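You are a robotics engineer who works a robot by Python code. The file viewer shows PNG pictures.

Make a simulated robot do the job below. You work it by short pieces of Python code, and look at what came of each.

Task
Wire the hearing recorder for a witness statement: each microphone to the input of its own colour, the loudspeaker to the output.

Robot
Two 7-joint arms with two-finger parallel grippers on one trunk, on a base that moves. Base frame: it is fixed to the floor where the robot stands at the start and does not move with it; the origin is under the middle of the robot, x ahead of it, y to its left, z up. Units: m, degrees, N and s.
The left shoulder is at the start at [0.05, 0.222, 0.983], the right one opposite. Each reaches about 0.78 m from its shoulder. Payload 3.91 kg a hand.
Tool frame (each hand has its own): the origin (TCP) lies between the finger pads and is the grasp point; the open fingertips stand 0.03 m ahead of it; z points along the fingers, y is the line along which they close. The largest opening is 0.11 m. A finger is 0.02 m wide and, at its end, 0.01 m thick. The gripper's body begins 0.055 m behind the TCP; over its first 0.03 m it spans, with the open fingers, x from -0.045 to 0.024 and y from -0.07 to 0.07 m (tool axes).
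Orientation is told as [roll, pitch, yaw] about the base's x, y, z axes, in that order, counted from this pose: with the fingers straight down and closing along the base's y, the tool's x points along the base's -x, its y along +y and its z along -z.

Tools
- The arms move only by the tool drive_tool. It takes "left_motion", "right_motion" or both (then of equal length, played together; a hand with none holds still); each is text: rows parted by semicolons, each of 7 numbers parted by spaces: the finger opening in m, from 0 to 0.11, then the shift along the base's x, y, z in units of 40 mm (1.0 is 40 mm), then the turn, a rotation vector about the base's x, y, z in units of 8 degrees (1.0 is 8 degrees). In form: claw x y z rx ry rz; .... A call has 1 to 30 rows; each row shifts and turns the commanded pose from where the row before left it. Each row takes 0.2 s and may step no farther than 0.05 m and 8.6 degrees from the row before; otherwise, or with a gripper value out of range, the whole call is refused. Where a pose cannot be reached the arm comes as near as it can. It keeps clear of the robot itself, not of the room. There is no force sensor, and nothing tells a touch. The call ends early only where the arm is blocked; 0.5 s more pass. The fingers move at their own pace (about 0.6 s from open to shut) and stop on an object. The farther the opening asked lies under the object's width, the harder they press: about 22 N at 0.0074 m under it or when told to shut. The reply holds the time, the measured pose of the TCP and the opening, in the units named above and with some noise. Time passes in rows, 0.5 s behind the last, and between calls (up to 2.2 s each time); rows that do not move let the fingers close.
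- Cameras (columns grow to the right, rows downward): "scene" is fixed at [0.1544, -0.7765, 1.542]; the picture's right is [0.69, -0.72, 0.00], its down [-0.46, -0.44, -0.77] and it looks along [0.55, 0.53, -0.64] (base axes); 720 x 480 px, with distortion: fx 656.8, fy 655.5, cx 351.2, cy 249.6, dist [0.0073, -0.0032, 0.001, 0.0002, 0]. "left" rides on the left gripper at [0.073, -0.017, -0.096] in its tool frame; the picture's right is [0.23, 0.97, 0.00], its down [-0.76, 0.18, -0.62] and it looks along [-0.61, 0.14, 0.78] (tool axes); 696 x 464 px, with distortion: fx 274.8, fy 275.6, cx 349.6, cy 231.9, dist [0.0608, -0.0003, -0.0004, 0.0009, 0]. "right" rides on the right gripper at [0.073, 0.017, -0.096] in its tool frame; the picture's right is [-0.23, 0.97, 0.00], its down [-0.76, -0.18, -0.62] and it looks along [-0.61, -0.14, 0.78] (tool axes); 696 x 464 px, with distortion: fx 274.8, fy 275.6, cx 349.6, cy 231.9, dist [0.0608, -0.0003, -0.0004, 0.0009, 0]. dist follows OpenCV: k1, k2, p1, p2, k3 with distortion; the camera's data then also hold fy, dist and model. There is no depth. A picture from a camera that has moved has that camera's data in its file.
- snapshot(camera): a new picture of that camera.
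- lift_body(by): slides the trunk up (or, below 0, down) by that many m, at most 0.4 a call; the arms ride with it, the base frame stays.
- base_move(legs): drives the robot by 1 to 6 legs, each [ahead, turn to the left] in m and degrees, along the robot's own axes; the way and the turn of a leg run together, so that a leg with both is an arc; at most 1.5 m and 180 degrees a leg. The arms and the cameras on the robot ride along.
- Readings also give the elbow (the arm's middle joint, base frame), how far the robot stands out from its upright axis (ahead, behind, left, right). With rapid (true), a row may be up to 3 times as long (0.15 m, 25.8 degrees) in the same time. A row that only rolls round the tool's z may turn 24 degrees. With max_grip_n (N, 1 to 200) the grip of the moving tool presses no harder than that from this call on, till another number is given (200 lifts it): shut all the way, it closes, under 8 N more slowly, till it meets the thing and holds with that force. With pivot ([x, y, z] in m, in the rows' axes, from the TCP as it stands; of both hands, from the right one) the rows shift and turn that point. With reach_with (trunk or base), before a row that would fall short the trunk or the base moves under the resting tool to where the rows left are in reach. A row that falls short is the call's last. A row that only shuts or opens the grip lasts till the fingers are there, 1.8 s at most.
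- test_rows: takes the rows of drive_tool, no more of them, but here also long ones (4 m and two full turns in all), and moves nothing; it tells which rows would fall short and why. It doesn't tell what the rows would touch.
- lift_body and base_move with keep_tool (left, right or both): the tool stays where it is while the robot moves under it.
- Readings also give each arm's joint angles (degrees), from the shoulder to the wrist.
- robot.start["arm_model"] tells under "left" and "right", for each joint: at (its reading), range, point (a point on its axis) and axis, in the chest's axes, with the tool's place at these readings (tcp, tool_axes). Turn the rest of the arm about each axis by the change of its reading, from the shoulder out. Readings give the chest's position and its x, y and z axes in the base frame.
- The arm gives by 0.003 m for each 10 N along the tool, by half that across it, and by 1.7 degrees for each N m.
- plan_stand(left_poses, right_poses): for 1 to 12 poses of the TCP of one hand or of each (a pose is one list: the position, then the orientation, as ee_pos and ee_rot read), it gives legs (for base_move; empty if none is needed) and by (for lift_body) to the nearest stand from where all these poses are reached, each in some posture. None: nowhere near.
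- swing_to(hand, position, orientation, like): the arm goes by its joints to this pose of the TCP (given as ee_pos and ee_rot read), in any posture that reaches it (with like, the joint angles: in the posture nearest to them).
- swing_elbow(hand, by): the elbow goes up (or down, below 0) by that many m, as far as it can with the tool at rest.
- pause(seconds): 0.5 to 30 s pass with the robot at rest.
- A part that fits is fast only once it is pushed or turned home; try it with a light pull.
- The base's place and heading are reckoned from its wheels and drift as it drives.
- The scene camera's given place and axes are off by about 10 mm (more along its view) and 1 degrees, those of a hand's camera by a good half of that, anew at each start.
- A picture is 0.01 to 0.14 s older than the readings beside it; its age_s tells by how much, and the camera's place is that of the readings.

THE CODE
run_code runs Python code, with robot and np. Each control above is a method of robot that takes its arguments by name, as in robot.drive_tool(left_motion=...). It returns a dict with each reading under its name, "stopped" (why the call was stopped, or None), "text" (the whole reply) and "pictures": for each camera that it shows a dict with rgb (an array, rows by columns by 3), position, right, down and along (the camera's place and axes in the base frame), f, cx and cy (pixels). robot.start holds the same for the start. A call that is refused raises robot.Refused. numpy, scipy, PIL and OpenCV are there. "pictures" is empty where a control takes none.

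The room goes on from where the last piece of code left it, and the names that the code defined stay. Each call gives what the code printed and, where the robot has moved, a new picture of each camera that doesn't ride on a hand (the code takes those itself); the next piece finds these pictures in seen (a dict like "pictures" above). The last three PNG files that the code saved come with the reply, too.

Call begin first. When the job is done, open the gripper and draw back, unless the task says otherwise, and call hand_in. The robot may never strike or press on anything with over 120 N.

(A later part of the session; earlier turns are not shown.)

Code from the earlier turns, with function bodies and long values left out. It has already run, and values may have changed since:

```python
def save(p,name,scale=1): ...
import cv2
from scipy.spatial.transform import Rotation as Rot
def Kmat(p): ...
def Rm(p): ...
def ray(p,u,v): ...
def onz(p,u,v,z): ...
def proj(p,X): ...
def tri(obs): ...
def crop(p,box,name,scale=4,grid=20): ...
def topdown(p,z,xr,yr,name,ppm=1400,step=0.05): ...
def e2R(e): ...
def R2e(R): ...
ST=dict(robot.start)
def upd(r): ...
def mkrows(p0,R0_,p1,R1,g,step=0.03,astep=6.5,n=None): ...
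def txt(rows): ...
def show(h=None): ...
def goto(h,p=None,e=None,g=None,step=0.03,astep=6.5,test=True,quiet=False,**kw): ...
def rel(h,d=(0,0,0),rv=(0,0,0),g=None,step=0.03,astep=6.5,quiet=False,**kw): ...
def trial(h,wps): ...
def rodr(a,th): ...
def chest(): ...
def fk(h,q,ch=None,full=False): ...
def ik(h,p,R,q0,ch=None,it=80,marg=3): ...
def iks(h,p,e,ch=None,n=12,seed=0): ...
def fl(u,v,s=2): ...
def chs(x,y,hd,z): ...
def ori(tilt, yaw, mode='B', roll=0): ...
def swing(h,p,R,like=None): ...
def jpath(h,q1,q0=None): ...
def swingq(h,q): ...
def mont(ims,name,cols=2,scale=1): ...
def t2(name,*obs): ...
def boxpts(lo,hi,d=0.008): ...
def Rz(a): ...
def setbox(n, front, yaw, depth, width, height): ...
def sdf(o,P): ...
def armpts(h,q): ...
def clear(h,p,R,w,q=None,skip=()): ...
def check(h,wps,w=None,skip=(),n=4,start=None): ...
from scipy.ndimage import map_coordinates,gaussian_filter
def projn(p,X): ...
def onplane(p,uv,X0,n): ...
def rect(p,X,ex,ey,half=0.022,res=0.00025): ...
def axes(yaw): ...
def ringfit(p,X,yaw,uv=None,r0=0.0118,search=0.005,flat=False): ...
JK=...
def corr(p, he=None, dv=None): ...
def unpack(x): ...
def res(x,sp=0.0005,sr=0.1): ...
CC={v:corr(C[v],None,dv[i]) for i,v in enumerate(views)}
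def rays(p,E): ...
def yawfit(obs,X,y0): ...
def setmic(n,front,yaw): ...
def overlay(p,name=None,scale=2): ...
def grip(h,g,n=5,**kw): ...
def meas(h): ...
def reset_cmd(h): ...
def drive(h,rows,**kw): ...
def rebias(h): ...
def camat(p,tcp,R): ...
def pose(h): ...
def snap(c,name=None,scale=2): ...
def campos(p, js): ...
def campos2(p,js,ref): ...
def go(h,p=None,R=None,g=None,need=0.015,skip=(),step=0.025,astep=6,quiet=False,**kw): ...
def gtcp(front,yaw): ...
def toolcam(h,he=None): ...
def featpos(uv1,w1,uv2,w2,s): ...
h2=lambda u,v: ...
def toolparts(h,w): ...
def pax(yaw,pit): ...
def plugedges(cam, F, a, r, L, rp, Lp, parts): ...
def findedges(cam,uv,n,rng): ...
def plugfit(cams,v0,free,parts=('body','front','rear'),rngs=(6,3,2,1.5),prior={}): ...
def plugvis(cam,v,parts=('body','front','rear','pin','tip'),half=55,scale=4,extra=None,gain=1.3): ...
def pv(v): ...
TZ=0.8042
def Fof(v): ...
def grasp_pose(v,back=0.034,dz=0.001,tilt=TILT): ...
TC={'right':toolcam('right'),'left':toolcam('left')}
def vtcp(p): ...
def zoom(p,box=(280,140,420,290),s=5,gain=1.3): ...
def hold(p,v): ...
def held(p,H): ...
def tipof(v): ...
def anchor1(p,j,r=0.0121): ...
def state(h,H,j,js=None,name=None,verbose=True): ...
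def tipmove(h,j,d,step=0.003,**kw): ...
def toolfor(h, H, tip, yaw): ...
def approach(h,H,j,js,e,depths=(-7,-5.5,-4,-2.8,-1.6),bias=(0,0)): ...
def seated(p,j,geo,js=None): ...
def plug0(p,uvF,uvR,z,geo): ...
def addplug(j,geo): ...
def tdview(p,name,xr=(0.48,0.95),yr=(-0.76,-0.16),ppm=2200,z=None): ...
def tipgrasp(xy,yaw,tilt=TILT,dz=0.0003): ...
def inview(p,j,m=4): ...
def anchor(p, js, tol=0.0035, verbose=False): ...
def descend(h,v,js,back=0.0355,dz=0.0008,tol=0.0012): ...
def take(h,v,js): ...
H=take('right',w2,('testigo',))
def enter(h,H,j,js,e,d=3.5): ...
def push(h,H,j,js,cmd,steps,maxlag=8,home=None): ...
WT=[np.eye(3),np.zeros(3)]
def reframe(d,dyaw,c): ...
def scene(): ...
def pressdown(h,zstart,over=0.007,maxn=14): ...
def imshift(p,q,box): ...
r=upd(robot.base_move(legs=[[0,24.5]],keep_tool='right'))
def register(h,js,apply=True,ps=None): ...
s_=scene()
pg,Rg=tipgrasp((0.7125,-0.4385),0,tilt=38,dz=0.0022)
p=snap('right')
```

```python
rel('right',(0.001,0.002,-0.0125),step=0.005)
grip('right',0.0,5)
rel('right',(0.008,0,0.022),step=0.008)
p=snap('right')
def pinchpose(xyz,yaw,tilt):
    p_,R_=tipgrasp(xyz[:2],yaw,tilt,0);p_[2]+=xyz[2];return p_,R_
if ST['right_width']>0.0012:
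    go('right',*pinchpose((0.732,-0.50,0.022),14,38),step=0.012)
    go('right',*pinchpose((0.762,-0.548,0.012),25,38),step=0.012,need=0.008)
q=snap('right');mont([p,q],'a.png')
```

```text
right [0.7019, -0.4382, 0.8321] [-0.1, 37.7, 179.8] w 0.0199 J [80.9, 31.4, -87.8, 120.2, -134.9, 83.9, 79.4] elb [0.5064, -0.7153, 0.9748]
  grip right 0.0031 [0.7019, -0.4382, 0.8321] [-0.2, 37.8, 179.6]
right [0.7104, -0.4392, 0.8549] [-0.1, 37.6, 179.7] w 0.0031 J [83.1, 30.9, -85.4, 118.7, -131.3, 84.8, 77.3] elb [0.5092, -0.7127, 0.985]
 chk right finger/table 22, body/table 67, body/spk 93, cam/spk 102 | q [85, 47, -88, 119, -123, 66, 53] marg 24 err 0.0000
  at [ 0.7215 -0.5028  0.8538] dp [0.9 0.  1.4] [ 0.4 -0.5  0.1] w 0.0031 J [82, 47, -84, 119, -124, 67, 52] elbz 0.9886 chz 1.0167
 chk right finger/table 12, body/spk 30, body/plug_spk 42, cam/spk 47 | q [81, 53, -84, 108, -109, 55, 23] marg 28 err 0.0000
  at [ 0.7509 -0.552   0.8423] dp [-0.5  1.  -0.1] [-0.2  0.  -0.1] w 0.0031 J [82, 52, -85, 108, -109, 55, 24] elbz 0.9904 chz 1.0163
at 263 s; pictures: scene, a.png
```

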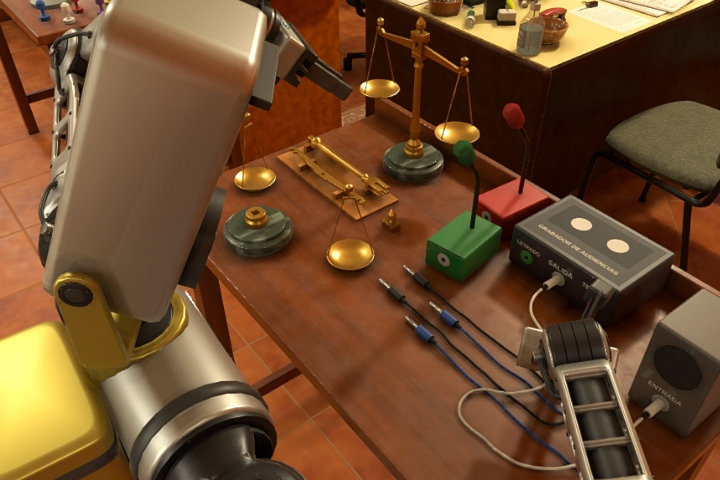

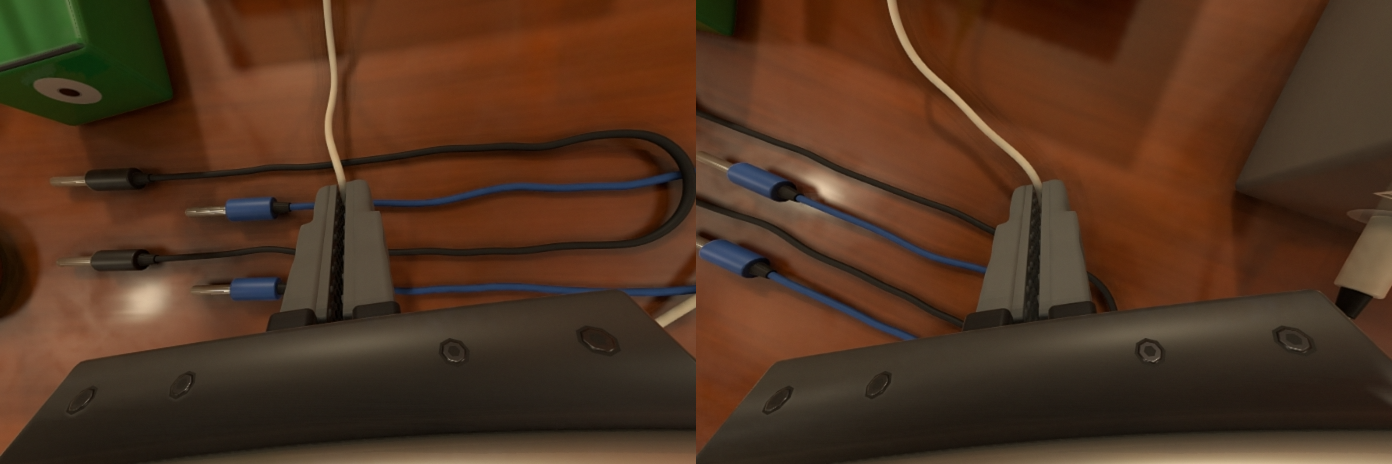

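```python
rel('right',(0,0,-0.007),step=0.004,quiet=True);grip('right',0.026,3)
rel('right',(-0.005,0,0.05),step=0.015)
BLACK=dict(r=.0065,L=.028,rp=.0031,Lp=.028)
v0=dict(x=.7765,y=-.2735,z=TZ+.0065,yaw=82,pit=0,**BLACK)
pg,Rg=grasp_pose(v0,back=0.0355)
wps=[([0.73,-0.44,0.90],ori(45,50)),(pg+[-0.02,-0.03,0.05],Rg),(pg+[0,0,0.012],Rg),(pg,Rg)]
check('right',wps,n=7)
for wp in wps[:2]: go('right',*wp)
p=snap('right','a.png')
```

```text
grip right 0.0258 [0.7526, -0.5515, 0.8352] [0.4, 37.4, -154.9]
right [0.7473, -0.5509, 0.8854] [0.3, 37.6, -154.8] w 0.0258 J [86.0, 52.5, -81.6, 108.5, -104.7, 60.8, 22.9] elb [0.4222, -0.788, 1.0077]
 chk right finger/table -0, finger/green 12, body/green 20, body/table 28, cam/greenhead 34, body/spk 45, cam/greenneck2 46 | q [73, 16, -77, 76, -75, 55, -46] marg 34 err 0.0000
 chk right body/spk 45, finger/table 57, body/plug_spk 82, finger/spk 83 | q [84, 44, -79, 110, -96, 53, 5] marg 34 err 0.0000
  at [ 0.7288 -0.4388  0.899 ] dp [-1.2  1.2 -1. ] [ 0.1 -0.2  0. ] w 0.0258 J [82, 44, -79, 110, -97, 52, 6] elbz 1.0003 chz 1.0243
 chk right finger/green 38, finger/table 50, cam/greenhead 50, body/plug_salida 71 | q [76, 24, -75, 85, -73, 58, -41] marg 37 err 0.0000
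  at [ 0.753  -0.3416  0.8785] dp [ 1.4 -2.9  1.1] [-0.  -0.1  0. ] w 0.0258 J [76, 24, -73, 85, -73, 59, -41] elbz 0.9559 chz 1.0167
at 270 s; pictures: scene, a.png
```

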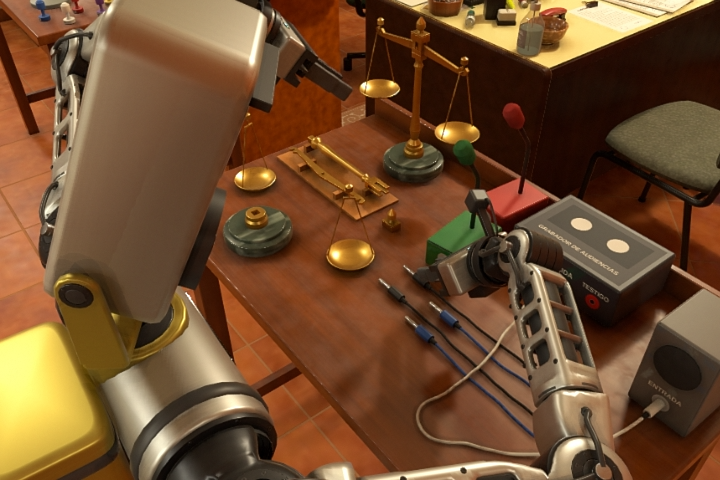

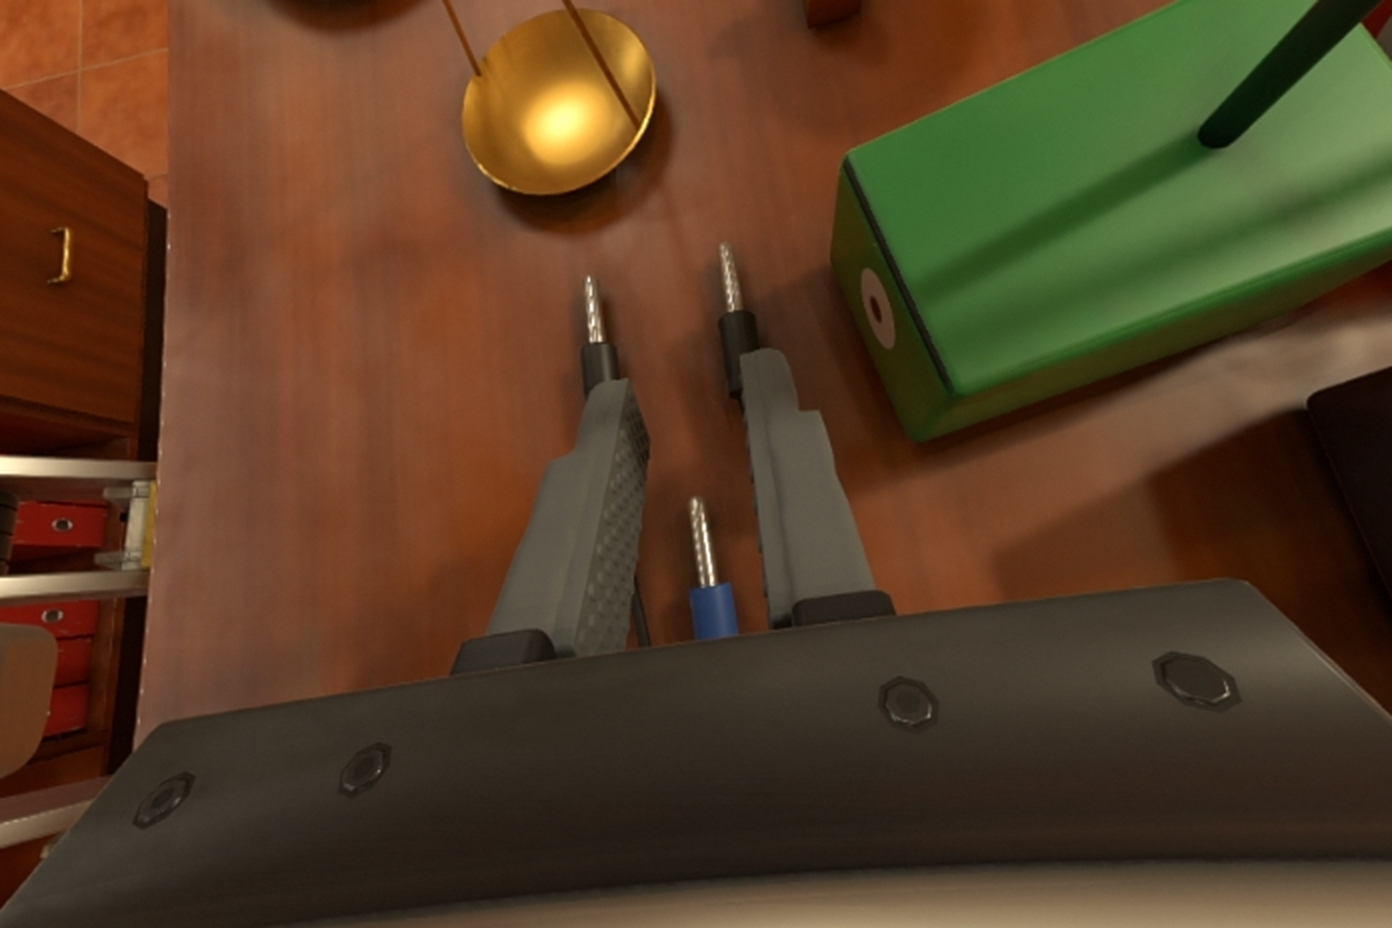

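```python
print(WT[1],np.degrees(np.arctan2(WT[0][1,0],WT[0][0,0])))
cb=[CC[k] for k in('r4','r5','r0','r7','r1','r3','l2','l1')]
vb=plugfit(cb,v0,['x','y','z','yaw','r','L'],rngs=(5,3,2,1.5));vb=plugfit(cb[:2],vb,['Lp','rp'],parts=('pin','tip'),rngs=(3,2,1.5));print(pv(vb))
cu=[CC[k] for k in('r4','r5','r7','r3','l2','l1','l4')]
vu=plugfit(cu,dict(v0,x=.740,y=-.361,z=TZ+.007,r=.007),['x','y','z','yaw','r','L'],rngs=(5,3,2,1.5));vu=plugfit(cu[:2],vu,['Lp','rp'],parts=('pin','tip'),rngs=(3,2,1.5));print(pv(vu))
mont([plugvis(c,vb,half=48,scale=3.5) for c in cb[:4]]+[plugvis(c,vu,half=48,scale=3.5) for c in cu[:4]],'a.png',4)
go('right',pg+[0,0,0.014],Rg,need=0.008,step=0.015)
p=snap('right','b.png')
```

```text
[0.0002 0.0015 0.    ] -0.05449366491229871
x=773.26 y=-278.75 z=813.06 yaw=82.89 pit=0.00 r=3.31 L=27.49 rp=0.03 Lp=24.70 rms=0.36
x=739.60 y=-364.13 z=810.36 yaw=82.32 pit=0.00 r=6.96 L=28.34 rp=2.19 Lp=26.89 rms=0.44
 chk right finger/green 12, finger/table 14, body/green 29, cam/greenhead 33 | q [74, 16, -75, 76, -75, 56, -45] marg 39 err 0.0000
  at [ 0.7693 -0.3074  0.841 ] dp [-2.3  1.3 -0.4] [-0.  -0.1  0. ] w 0.0258 J [74, 16, -75, 77, -75, 56, -44] elbz 0.9407 chz 1.0167
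at 271 s; pictures: scene, a.png, b.png
```

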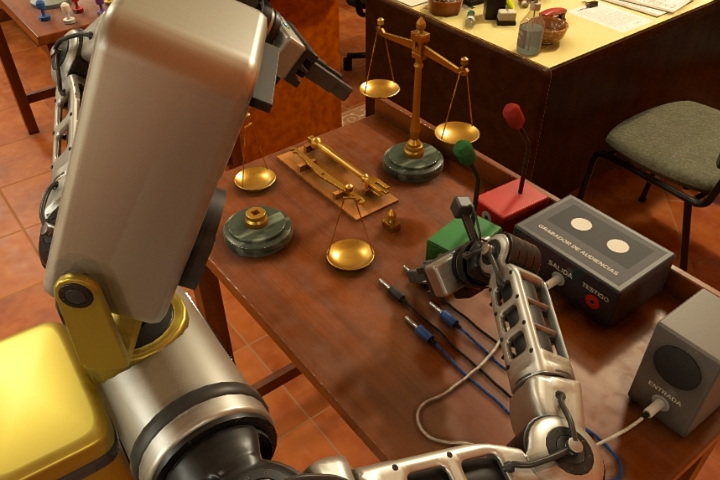

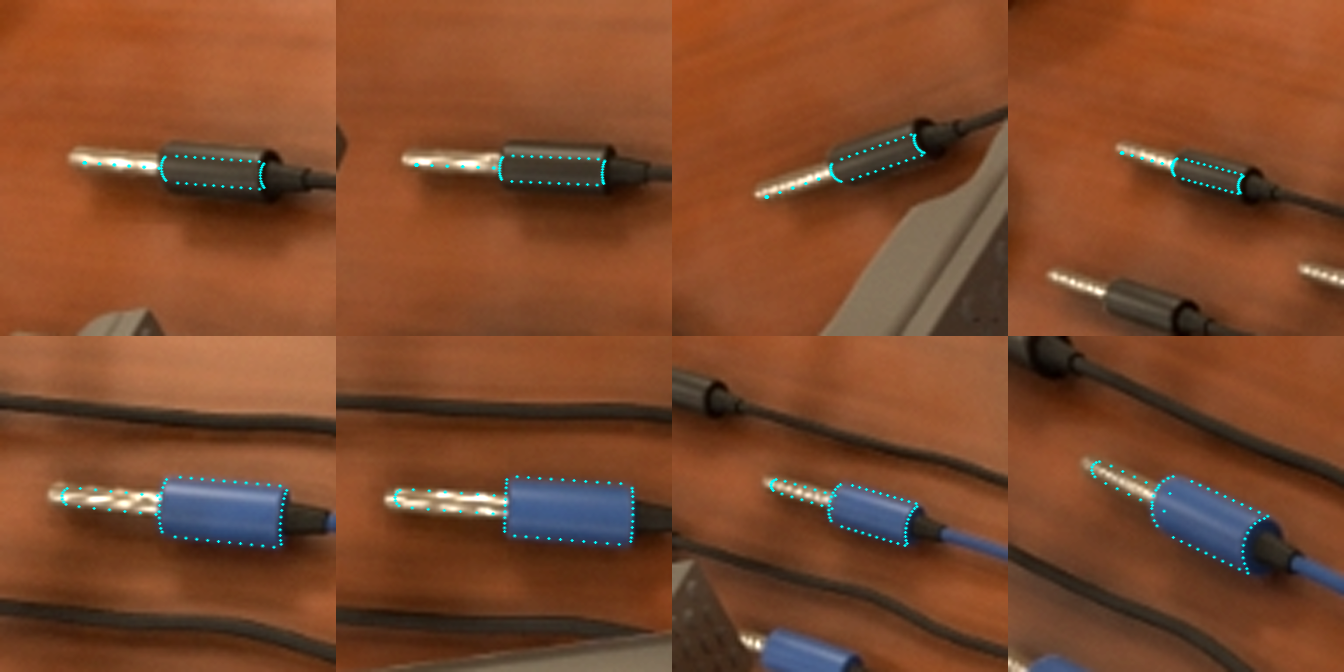

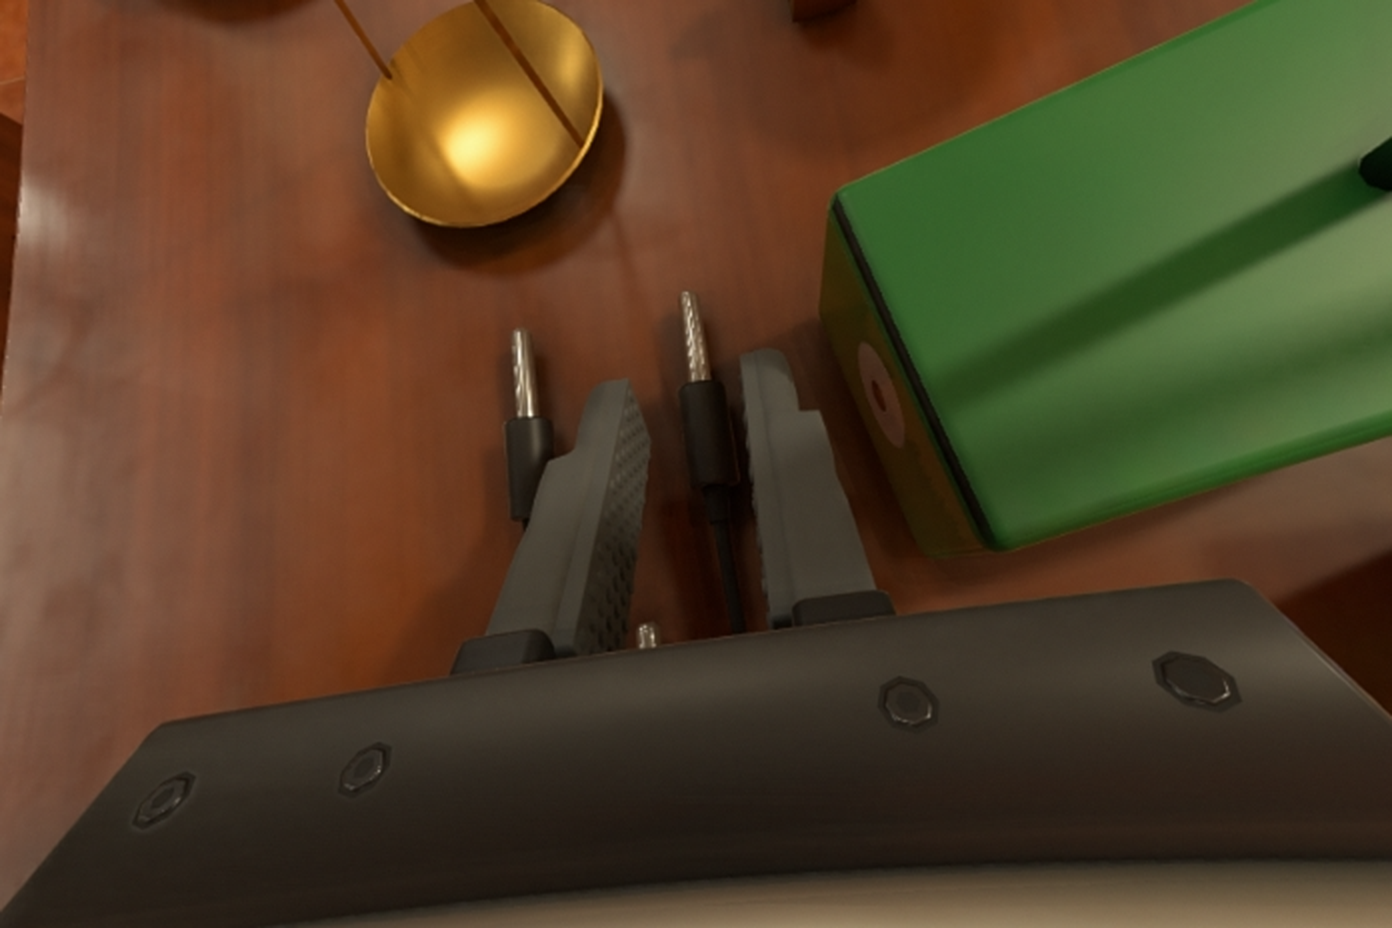

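```python
EW=[None]
def findedges(cam,uv,n,rng):
    f=cam['rgb'].astype(float);ts=np.arange(-rng-1,rng+1.01,.25);Q=uv[:,None]+ts[None,:,None]*n[:,None]
    pr=np.stack([map_coordinates(f[...,k],[Q[...,1],Q[...,0]],order=1,mode='nearest') for k in range(3)],-1)
    G=gaussian_filter(np.gradient(pr,axis=1),(0,2,0))
    g=np.linalg.norm(G,axis=2) if EW[0] is None else np.maximum(G@np.array(EW[0],float),0)
    g[:,:4]=0;g[:,-4:]=0
    k=g.argmax(1);out=[]
    for i,kk in enumerate(k):
        w=np.maximum(g[i,max(kk-5,0):kk+6]-.6*g[i,kk],0)+1e-9;out.append((w*ts[max(kk-5,0):kk+6]).sum()/w.sum())
    return uv+n*np.array(out)[:,None],g.max(1)
EW[0]=(2,0,-1.5)
BLACK=dict(r=.006,L=.028,rp=.003175,Lp=.030)
vb=plugfit(cb,dict(v0,y=-.277,x=.7755,**BLACK),['x','y','z','yaw','r'],parts=('body','front'),rngs=(3,2,1.5));print(pv(vb))
BLUE=dict(r=.007,L=.028,rp=.003175,Lp=.030)
vu=plugfit(cu,dict(vu,**BLUE),['x','y','z','yaw','r'],parts=('body','front'),rngs=(3,2,1.5));print(pv(vu))
ZB=TZ+.006
v=plugfit([p],plug0(p,h2(702,385),h2(714,484),ZB,BLACK),['x','y','yaw'],parts=('body','front'),rngs=(4,2,1.5));print(pv(v),vtcp(p))
mont([plugvis(c,vb,half=48,scale=3.5) for c in cb[:2]]+[plugvis(c,vu,half=48,scale=3.5) for c in cu[:2]],'a.png',4)
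save(plugvis(p,v,half=70,scale=6,gain=1.8),'b.png')
tcR=TC['right'];print('white in tool',tcR['position']+Rm(tcR)@H['F'],Rm(tcR)@H['a'])
```

```text
x=775.34 y=-278.96 z=809.64 yaw=81.71 pit=0.00 r=6.91 L=28.00 rp=3.17 Lp=30.00 rms=0.19
x=739.70 y=-364.14 z=810.00 yaw=82.18 pit=0.00 r=7.09 L=28.00 rp=3.17 Lp=30.00 rms=0.16
x=773.84 y=-276.56 z=810.20 yaw=80.98 pit=0.00 r=6.00 L=28.00 rp=3.17 Lp=30.00 rms=0.17 [ 0.7695 -0.308   0.8409]
white in tool [ 0.0112 -0.0004  0.0395] [ 0.6428 -0.002   0.766 ]
at 271 s; pictures: a.png, b.png
```

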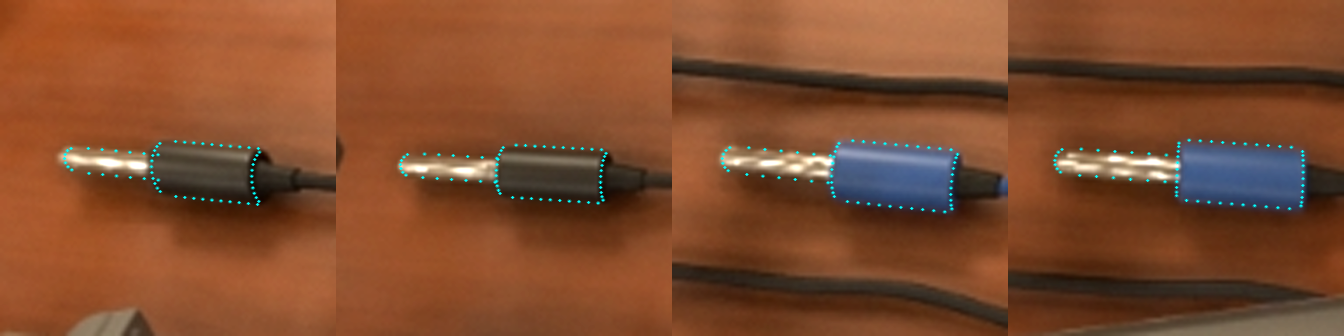

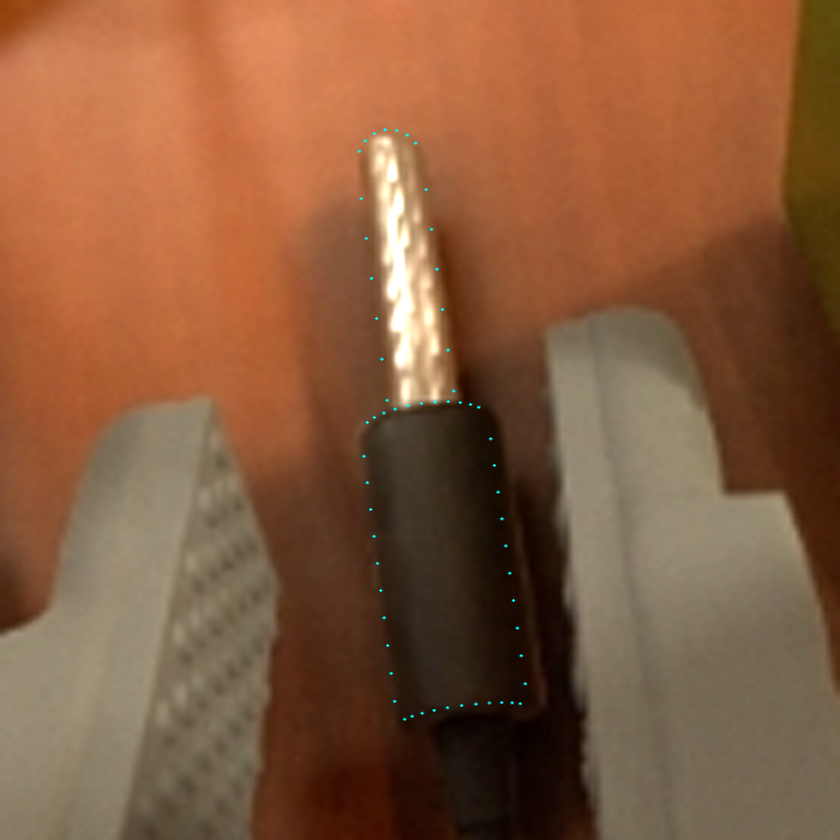

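```python
BLACK=dict(r=.0069,L=.028,rp=.003175,Lp=.030);ZB=0.8103
v=plugfit([p],dict(v,z=ZB,**BLACK),['x','y','yaw'],parts=('body','front'),rngs=(2,1.5));print(pv(v))
v['yaw']=82
def descend2(h,v,back=0.0355,dz=0.0005):
    # no ring in view: heights from the readings, averaged
    zs=[];tot=0
    for it in range(3):
        p=snap(h);zs.append(np.mean([vtcp(p)[2],p['tcp'][2]])-tot)
        q=dict(p);q['position']=p['position']+[0,0,np.mean(zs)+tot-vtcp(p)[2]]
        w=plugfit([q],v,['x','y'],parts=('body','front'),rngs=(5,3,1.5))
        if w['rms']>0.5: raise RuntimeError('plug fit poor')
        v=w;pg,Rg=grasp_pose(v,back=back,dz=dz);d=pg-vtcp(q);rv=Rot.from_matrix(Rg@p['R'].T).as_rotvec(degrees=True)
        print(pv(v),'d',np.round(d*1000,1),np.round(rv,1))
        if np.abs(d).max()>.02 or np.abs(rv).max()>5: raise RuntimeError('large correction')
        if it==0: d[2]+=0.004
        if it<2: rel(h,d,rv if it==0 else (0,0,0),step=0.004,quiet=True);tot+=d[2]
    return v,q
v,q=descend2('right',v)
zq=vtcp(q)[2]
grip('right',0.02,2);grip('right',0.0,6)
g0=snap('right');save(plugvis(g0,v,half=80,scale=5,gain=1.8),'a.png')
```

```text
x=774.55 y=-277.14 z=810.30 yaw=80.99 pit=0.00 r=6.90 L=28.00 rp=3.17 Lp=30.00 rms=0.21
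x=774.20 y=-277.10 z=810.30 yaw=82.00 pit=0.00 r=6.90 L=28.00 rp=3.17 Lp=30.00 rms=0.34 d [ -0.2  -4.3 -14. ] [ 0.   0.1 -0. ]
x=774.11 y=-275.93 z=810.30 yaw=82.00 pit=0.00 r=6.90 L=28.00 rp=3.17 Lp=30.00 rms=0.26 d [-0.1  1.7 -3. ] [ 0.   0.1 -0. ]
x=773.51 y=-276.43 z=810.30 yaw=82.00 pit=0.00 r=6.90 L=28.00 rp=3.17 Lp=30.00 rms=0.28 d [-0.4  0.1 -0.2] [0.  0.1 0.1]
  grip right 0.0199 [0.769, -0.312, 0.8274] [0.1, 50.0, -98.0]
  grip right 0.0118 [0.769, -0.3121, 0.8274] [0.2, 50.0, -98.0]
at 275 s; pictures: scene, a.png
```

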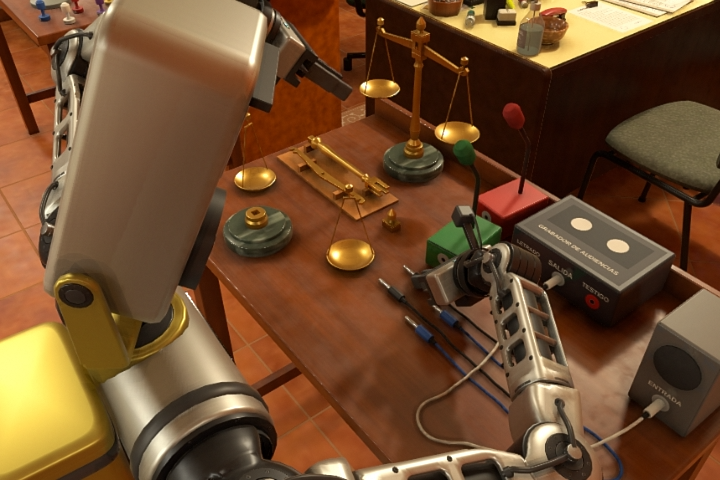

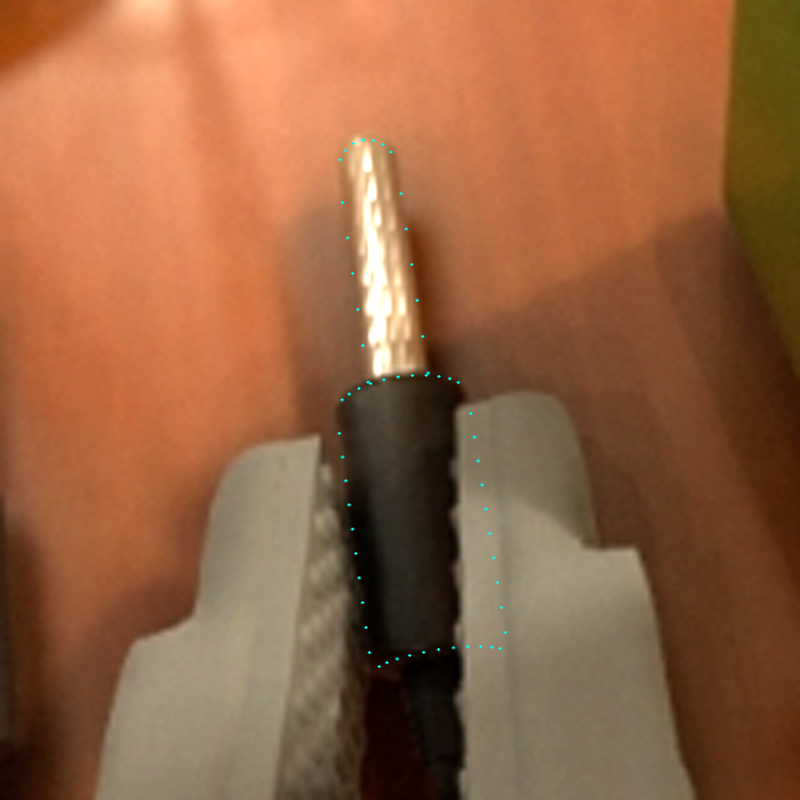

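```python
def reg_hold(h,g0,v,zq):
    q=dict(g0);q['position']=g0['position']+[0,0,zq-vtcp(g0)[2]]
    yaw=np.degrees(np.arctan2(-q['R'][0,1],q['R'][1,1]));yaw=(yaw-v['yaw']+90)%180-90+v['yaw']
    vg=plugfit([q],dict(v,yaw=yaw),['x','y'],parts=('front','noseR'),rngs=(3,1.5));H=hold(q,vg)
    tc=TC[h];Ft=tc['position']+Rm(tc)@H['F'];print(pv(vg),'in tool',Ft,Rm(tc)@H['a'])
    Ft[1]=-0.0004;H['F']=Rm(tc).T@(Ft-tc['position']);return H
H=reg_hold('right',g0,v,zq)
rel('right',(0,0,0.035),step=0.008,quiet=True)
g1=snap('right');mont([plugvis(g0,held(g0,H),half=75,gain=1.8),plugvis(g1,held(g1,H),half=75,gain=1.8)],'a.png')
j='testigo';a,ex,ez=axes(JK[j][1])
pt,Rt=toolfor('right',H,JK[j][0]-a*0.04+[0,0,0.006],JK[j][1])
wps=[([0.745,-0.37,0.885],ori(50,75)),([0.735,-0.45,0.89],ori(50,35)),([0.745,-0.50,0.88],ori(50,0)),(pt,Rt)]
check('right',wps,n=6)
```

```text
x=773.67 y=-276.32 z=810.30 yaw=81.85 pit=0.00 r=6.90 L=28.00 rp=3.17 Lp=30.00 rms=0.22 in tool [0.0099 0.0001 0.0381] [0.6425 0.0037 0.7662]
 chk right finger/green 31, finger/table 31, cam/greenhead 37, finger/plug_salida 56, body/table 58, cam/greenneck2 60 | q [82, 36, -87, 108, -145, 74, 76] marg 19 err 0.0000
at 277 s; pictures: scene, a.png
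```

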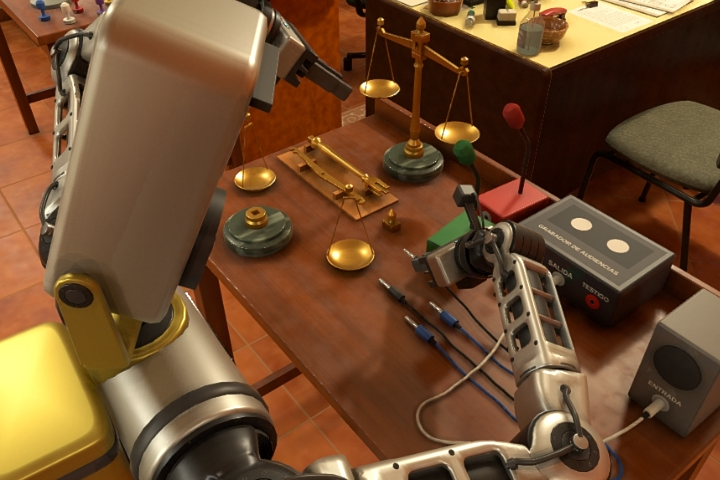

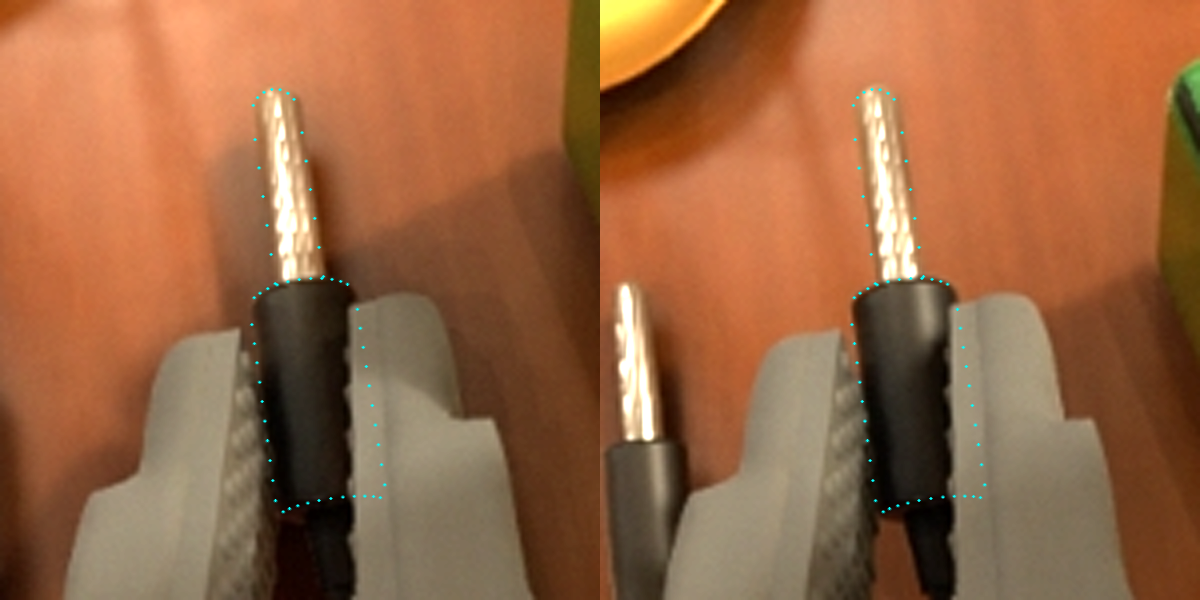

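```python
for wp in wps: go('right',*wp,step=0.015,astep=5)
pt,Rt=toolfor('right',H,JK[j][0]-a*0.014,JK[j][1]);go('right',pt,Rt,step=0.008,need=0.01)
js2=('letrado','testigo')
e,v,q,im=state('right',H,j,js2,'b.png');save(q,'a.png',2);print(q['used'])
```

```text
chk right finger/green 31, cam/greenhead 37, finger/table 41, cam/greenneck2 60 | q [77, 31, -74, 92, -76, 55, -32] marg 44 err 0.0000
  at [ 0.7462 -0.3712  0.8846] dp [ 1.2 -1.2 -0.4] [0.  0.4 0.3] w 0.0118 J [77, 30, -73, 92, -76, 56, -32] elbz 0.9599 chz 1.0167
 chk right finger/green 55, finger/table 58, body/table 86, body/plug_salida 93 | q [80, 46, -79, 117, -118, 51, 31] marg 27 err 0.0000
  at [ 0.7349 -0.4498  0.8898] dp [-0.1  0.2 -0.2] [ 0.2 -0.  -0.1] w 0.0118 J [80, 46, -79, 117, -118, 52, 32] elbz 0.9796 chz 1.0143
 chk right finger/table 52, body/table 80, finger/plug_salida 95, body/spk 100 | q [80, 42, -81, 120, -142, 76, 70] marg 22 err 0.0000
  at [ 0.7445 -0.4994  0.8795] dp [-0.5  0.6 -0.5] [-0.1 -0.  -0.1] w 0.0118 J [76, 42, -78, 120, -144, 77, 69] elbz 0.9668 chz 1.0189
 chk right finger/table 31, finger/plug_salida 56, body/table 58, body/spk 74 | q [80, 36, -85, 109, -146, 75, 75] marg 18 err 0.0000
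  at [ 0.7883 -0.5086  0.8581] dp [-1.  -1.9 -0.3] [0.1 0.3 0.1] w 0.0118 J [77, 36, -81, 108, -146, 77, 72] elbz 0.9606 chz 1.0134
 chk right finger/table 25, finger/plug_salida 44, finger/rec 50, body/table 53 | q [80, 33, -85, 102, -145, 72, 72] marg 18 err 0.0000
  at [ 0.8156 -0.509   0.853 ] dp [0.6 1.2 0.6] [ 0.  -0.4  0.2] w 0.0118 J [77, 33, -81, 102, -147, 73, 70] elbz 0.9572 chz 1.0134
tip: depth -13.92 right -0.54 up 0.67 | yaw 0.2 pit 0.3 | slip fwd -0.10 right 0.18 | vis-meas [ 0.3 -0.  -1.1] w 0.0118
['letrado', 'testigo']
at 285 s; pictures: scene, b.png, a.png
```

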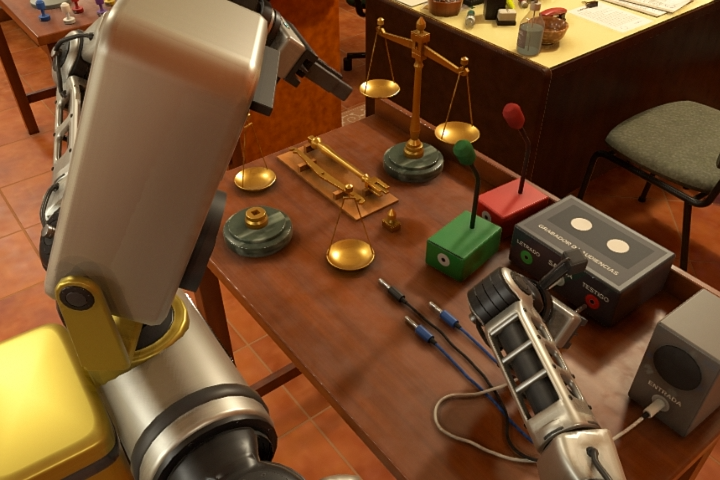

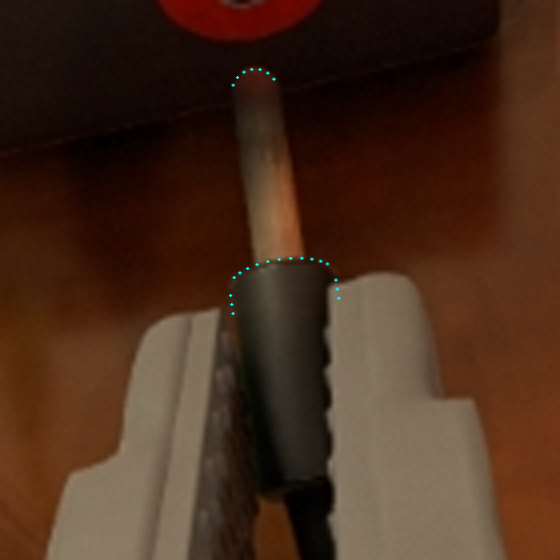

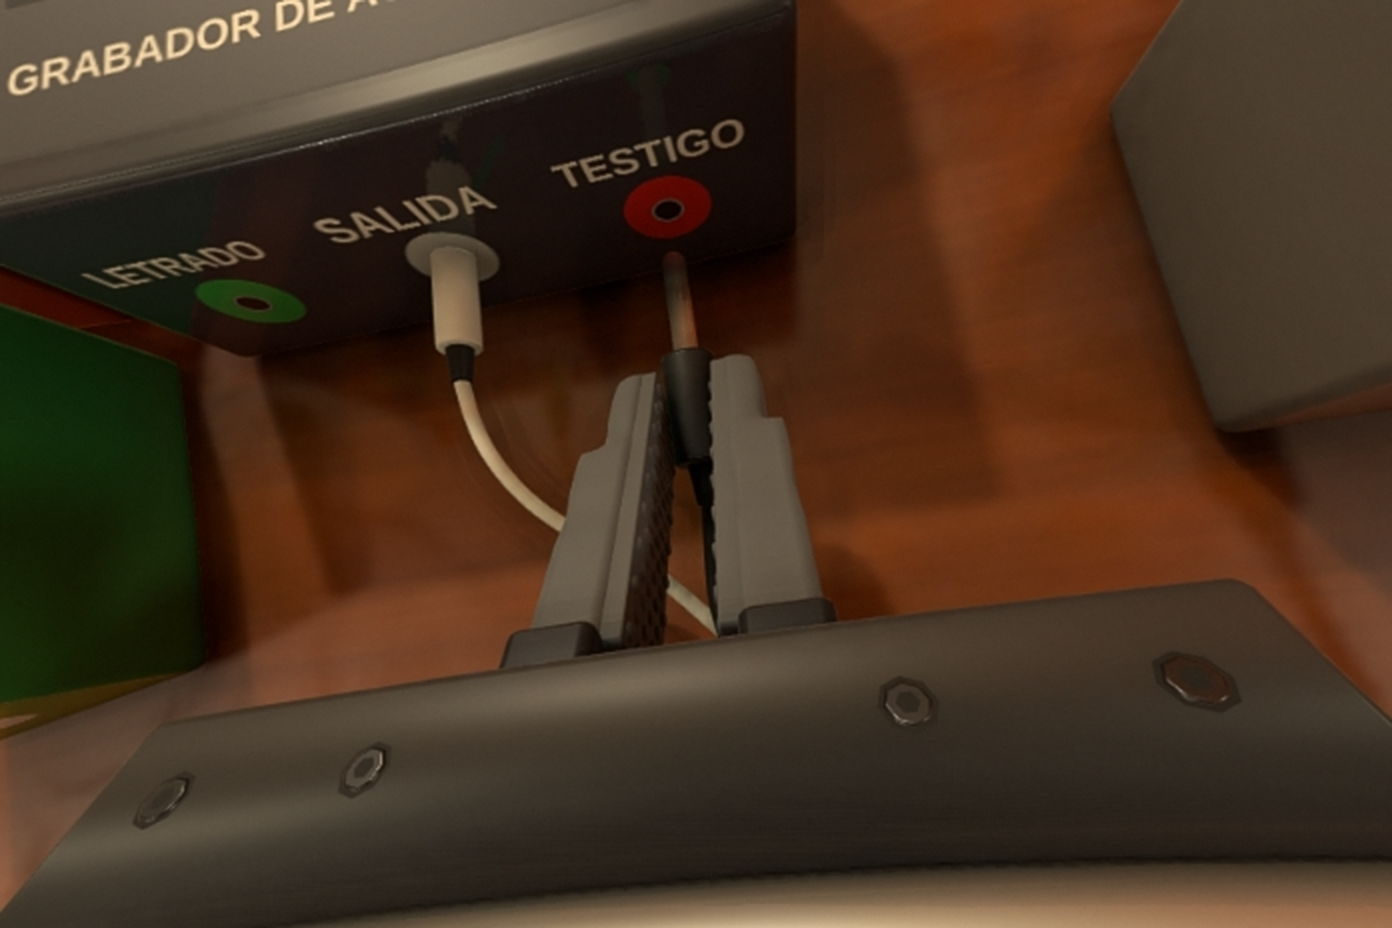

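```python
_pvis=plugvis
def plugvis(cam,v,parts=('body','front','rear','pin','tip'),half=55,scale=4,extra=None,gain=1.3,up=0):
    F=Fof(v);uv,n=plugedges(cam,F,pax(v['yaw'],v['pit']),v['r'],v['L'],v['rp'],v['Lp'],parts)
    if extra is not None and v['Lp']>.02: up=25;gain=1.8
    c=np.round(projn(cam,F)).astype(int)-[0,up];pad=cv2.copyMakeBorder(cam['rgb'],200,200,200,200,cv2.BORDER_CONSTANT)
    im=cv2.resize(pad[c[1]-half+200:c[1]+half+200,c[0]-half+200:c[0]+half+200],None,fx=scale,fy=scale,interpolation=cv2.INTER_CUBIC);im=cv2.convertScaleAbs(im,alpha=gain)
    for u in uv: cv2.circle(im,tuple(np.round(((u-c+half+.5)*scale-.5)*16).astype(int)),14,(0,255,255),-1,cv2.LINE_AA,4)
    if extra is not None:
        for u in np.atleast_2d(extra): cv2.circle(im,tuple(np.round(((u-c+half+.5)*scale-.5)*16).astype(int)),20,(255,0,255),-1,cv2.LINE_AA,4)
    return im
bias=np.array([0,-0.3,0])
e,ims=approach('right',H,j,js2,e,bias=bias[1:])
e,im=enter('right',H,j,js2,e-bias,d=4);ims.append(im);cmd=-1.6+4
if e[0]>0.8:
    tipmove('right',j,(3,0,0),step=0.0015);cmd+=3;e,v,q,im=state('right',H,j,js2);ims.append(im)
mont(ims[-3:],'a.png',3,0.8)
```

```text
tip: depth -6.87 right -0.40 up -0.62 | yaw 0.2 pit 0.5 | slip fwd -0.17 right 0.39 | vis-meas [ 0.1 -1.5 -0.3] w 0.0118
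tip: depth -6.17 right -0.71 up -0.87 | yaw 0.1 pit 0.3 | slip fwd -0.16 right 0.45 | vis-meas [ 0.1 -0.6 -0.7] w 0.0118
tip: depth -3.04 right -0.24 up 0.35 | yaw 0.1 pit 0.3 | slip fwd -0.13 right 0.40 | vis-meas [0.  0.9 0.6] w 0.0118
tip: depth -1.55 right -0.73 up -0.27 | yaw 0.2 pit 0.3 | slip fwd -0.19 right 0.36 | vis-meas [-0.4  0.4  0.5] w 0.0118
tip: depth -1.61 right -0.80 up -0.48 | yaw 0.2 pit 0.3 | slip fwd -0.16 right 0.50 | vis-meas [-0.3  0.4  0.4] w 0.0118
tip: depth 2.67 right -0.51 up -0.18 | yaw 0.1 pit 0.4 | slip fwd -0.17 right 0.58 | vis-meas [-0.2 -0.5 -0.7] w 0.0118
tip: depth 5.69 right -0.10 up -0.13 | yaw 0.1 pit 0.4 | slip fwd -0.13 right 0.48 | vis-meas [-1.4  0.4  0.3] w 0.0118
at 290 s; pictures: scene, a.png
```

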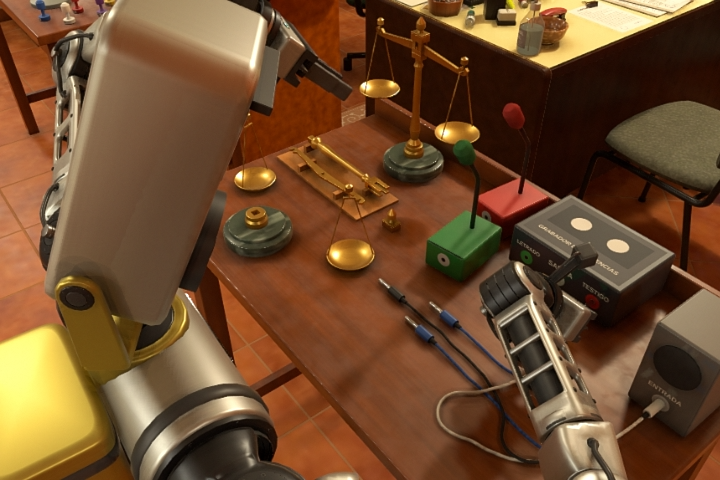

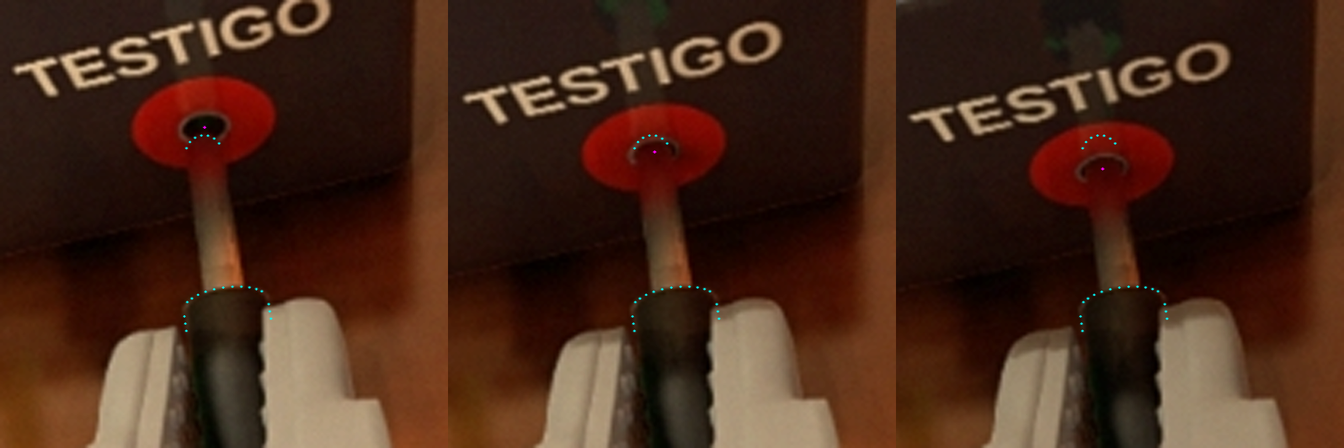

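```python
cmd,e=push('right',H,j,js2,cmd,[5,5,4,3,2,2,2,2,2,1.5,1.5,1.5],maxlag=8)
```

```text
cmd 10.4 tip: depth 9.52 right -0.19 up -0.39 | yaw 0.2 pit 0.2 | slip fwd -0.15 right 0.64 | vis-meas [ 0.6  0.5 -1. ] w 0.0118
     device slid 0.06 (q 0.08 r 12.12) ['letrado', 'testigo']
cmd 15.4 tip: depth 14.37 right -0.34 up -0.86 | yaw 0.3 pit 0.2 | slip fwd 0.34 right -1.28 | vis-meas [-0.1 -0.9  0.2] w 0.0118
     device slid -0.00 (q 0.06 r 12.07) ['letrado', 'testigo']
cmd 19.4 tip: depth 17.80 right -0.40 up -0.70 | yaw 0.1 pit -0.1 | slip fwd 0.13 right -1.15 | vis-meas [-0.3 -0.5 -0.9] w 0.0118
     device slid 0.16 (q 0.11 r 12.09) ['letrado', 'testigo']
cmd 22.4 tip: depth 19.29 right -0.36 up -0.62 | yaw -0.0 pit -0.2 | slip fwd 0.12 right -1.15 | vis-meas [-0.4  0.1 -0.2] w 0.0118
     device slid 0.08 (q 0.08 r 12.10) ['letrado', 'testigo']
cmd 24.4 tip: depth 19.87 right -0.44 up -0.80 | yaw 0.1 pit -0.4 | slip fwd 0.08 right -1.26 | vis-meas [ 0.4 -0.6 -0.8] w 0.0118
     device slid 0.12 (q 0.10 r 12.09) ['letrado', 'testigo']
cmd 26.4 tip: depth 22.40 right -0.36 up -0.61 | yaw 0.2 pit -0.3 | slip fwd 0.04 right 0.17 | vis-meas [-0.2 -0.5 -0.1] w 0.0118
     device slid 0.07 (q 0.19 r 12.06) ['letrado', 'testigo']
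cmd 28.4 tip: depth 24.67 right -0.43 up -0.81 | yaw 0.1 pit -0.2 | slip fwd -0.09 right 0.11 | vis-meas [-0.7 -0.2 -0.1] w 0.0118
     device slid 0.06 (q 0.07 r 12.11) ['letrado', 'testigo']
cmd 30.4 tip: depth 27.17 right -0.38 up -0.59 | yaw 0.0 pit -0.1 | slip fwd -0.07 right 0.08 | vis-meas [-0.2 -0.5 -0.6] w 0.0118
     device slid 0.06 (q 0.08 r 12.14) ['letrado', 'testigo']
cmd 32.4 tip: depth 30.09 right -0.52 up -0.69 | yaw -0.1 pit -0.1 | slip fwd -0.07 right 0.26 | vis-meas [-0.3 -0.2  0.3] w 0.0118
     device slid 0.07 (q 0.13 r 12.24) ['letrado', 'testigo']
at 298 s; pictures: scene, a.png
```

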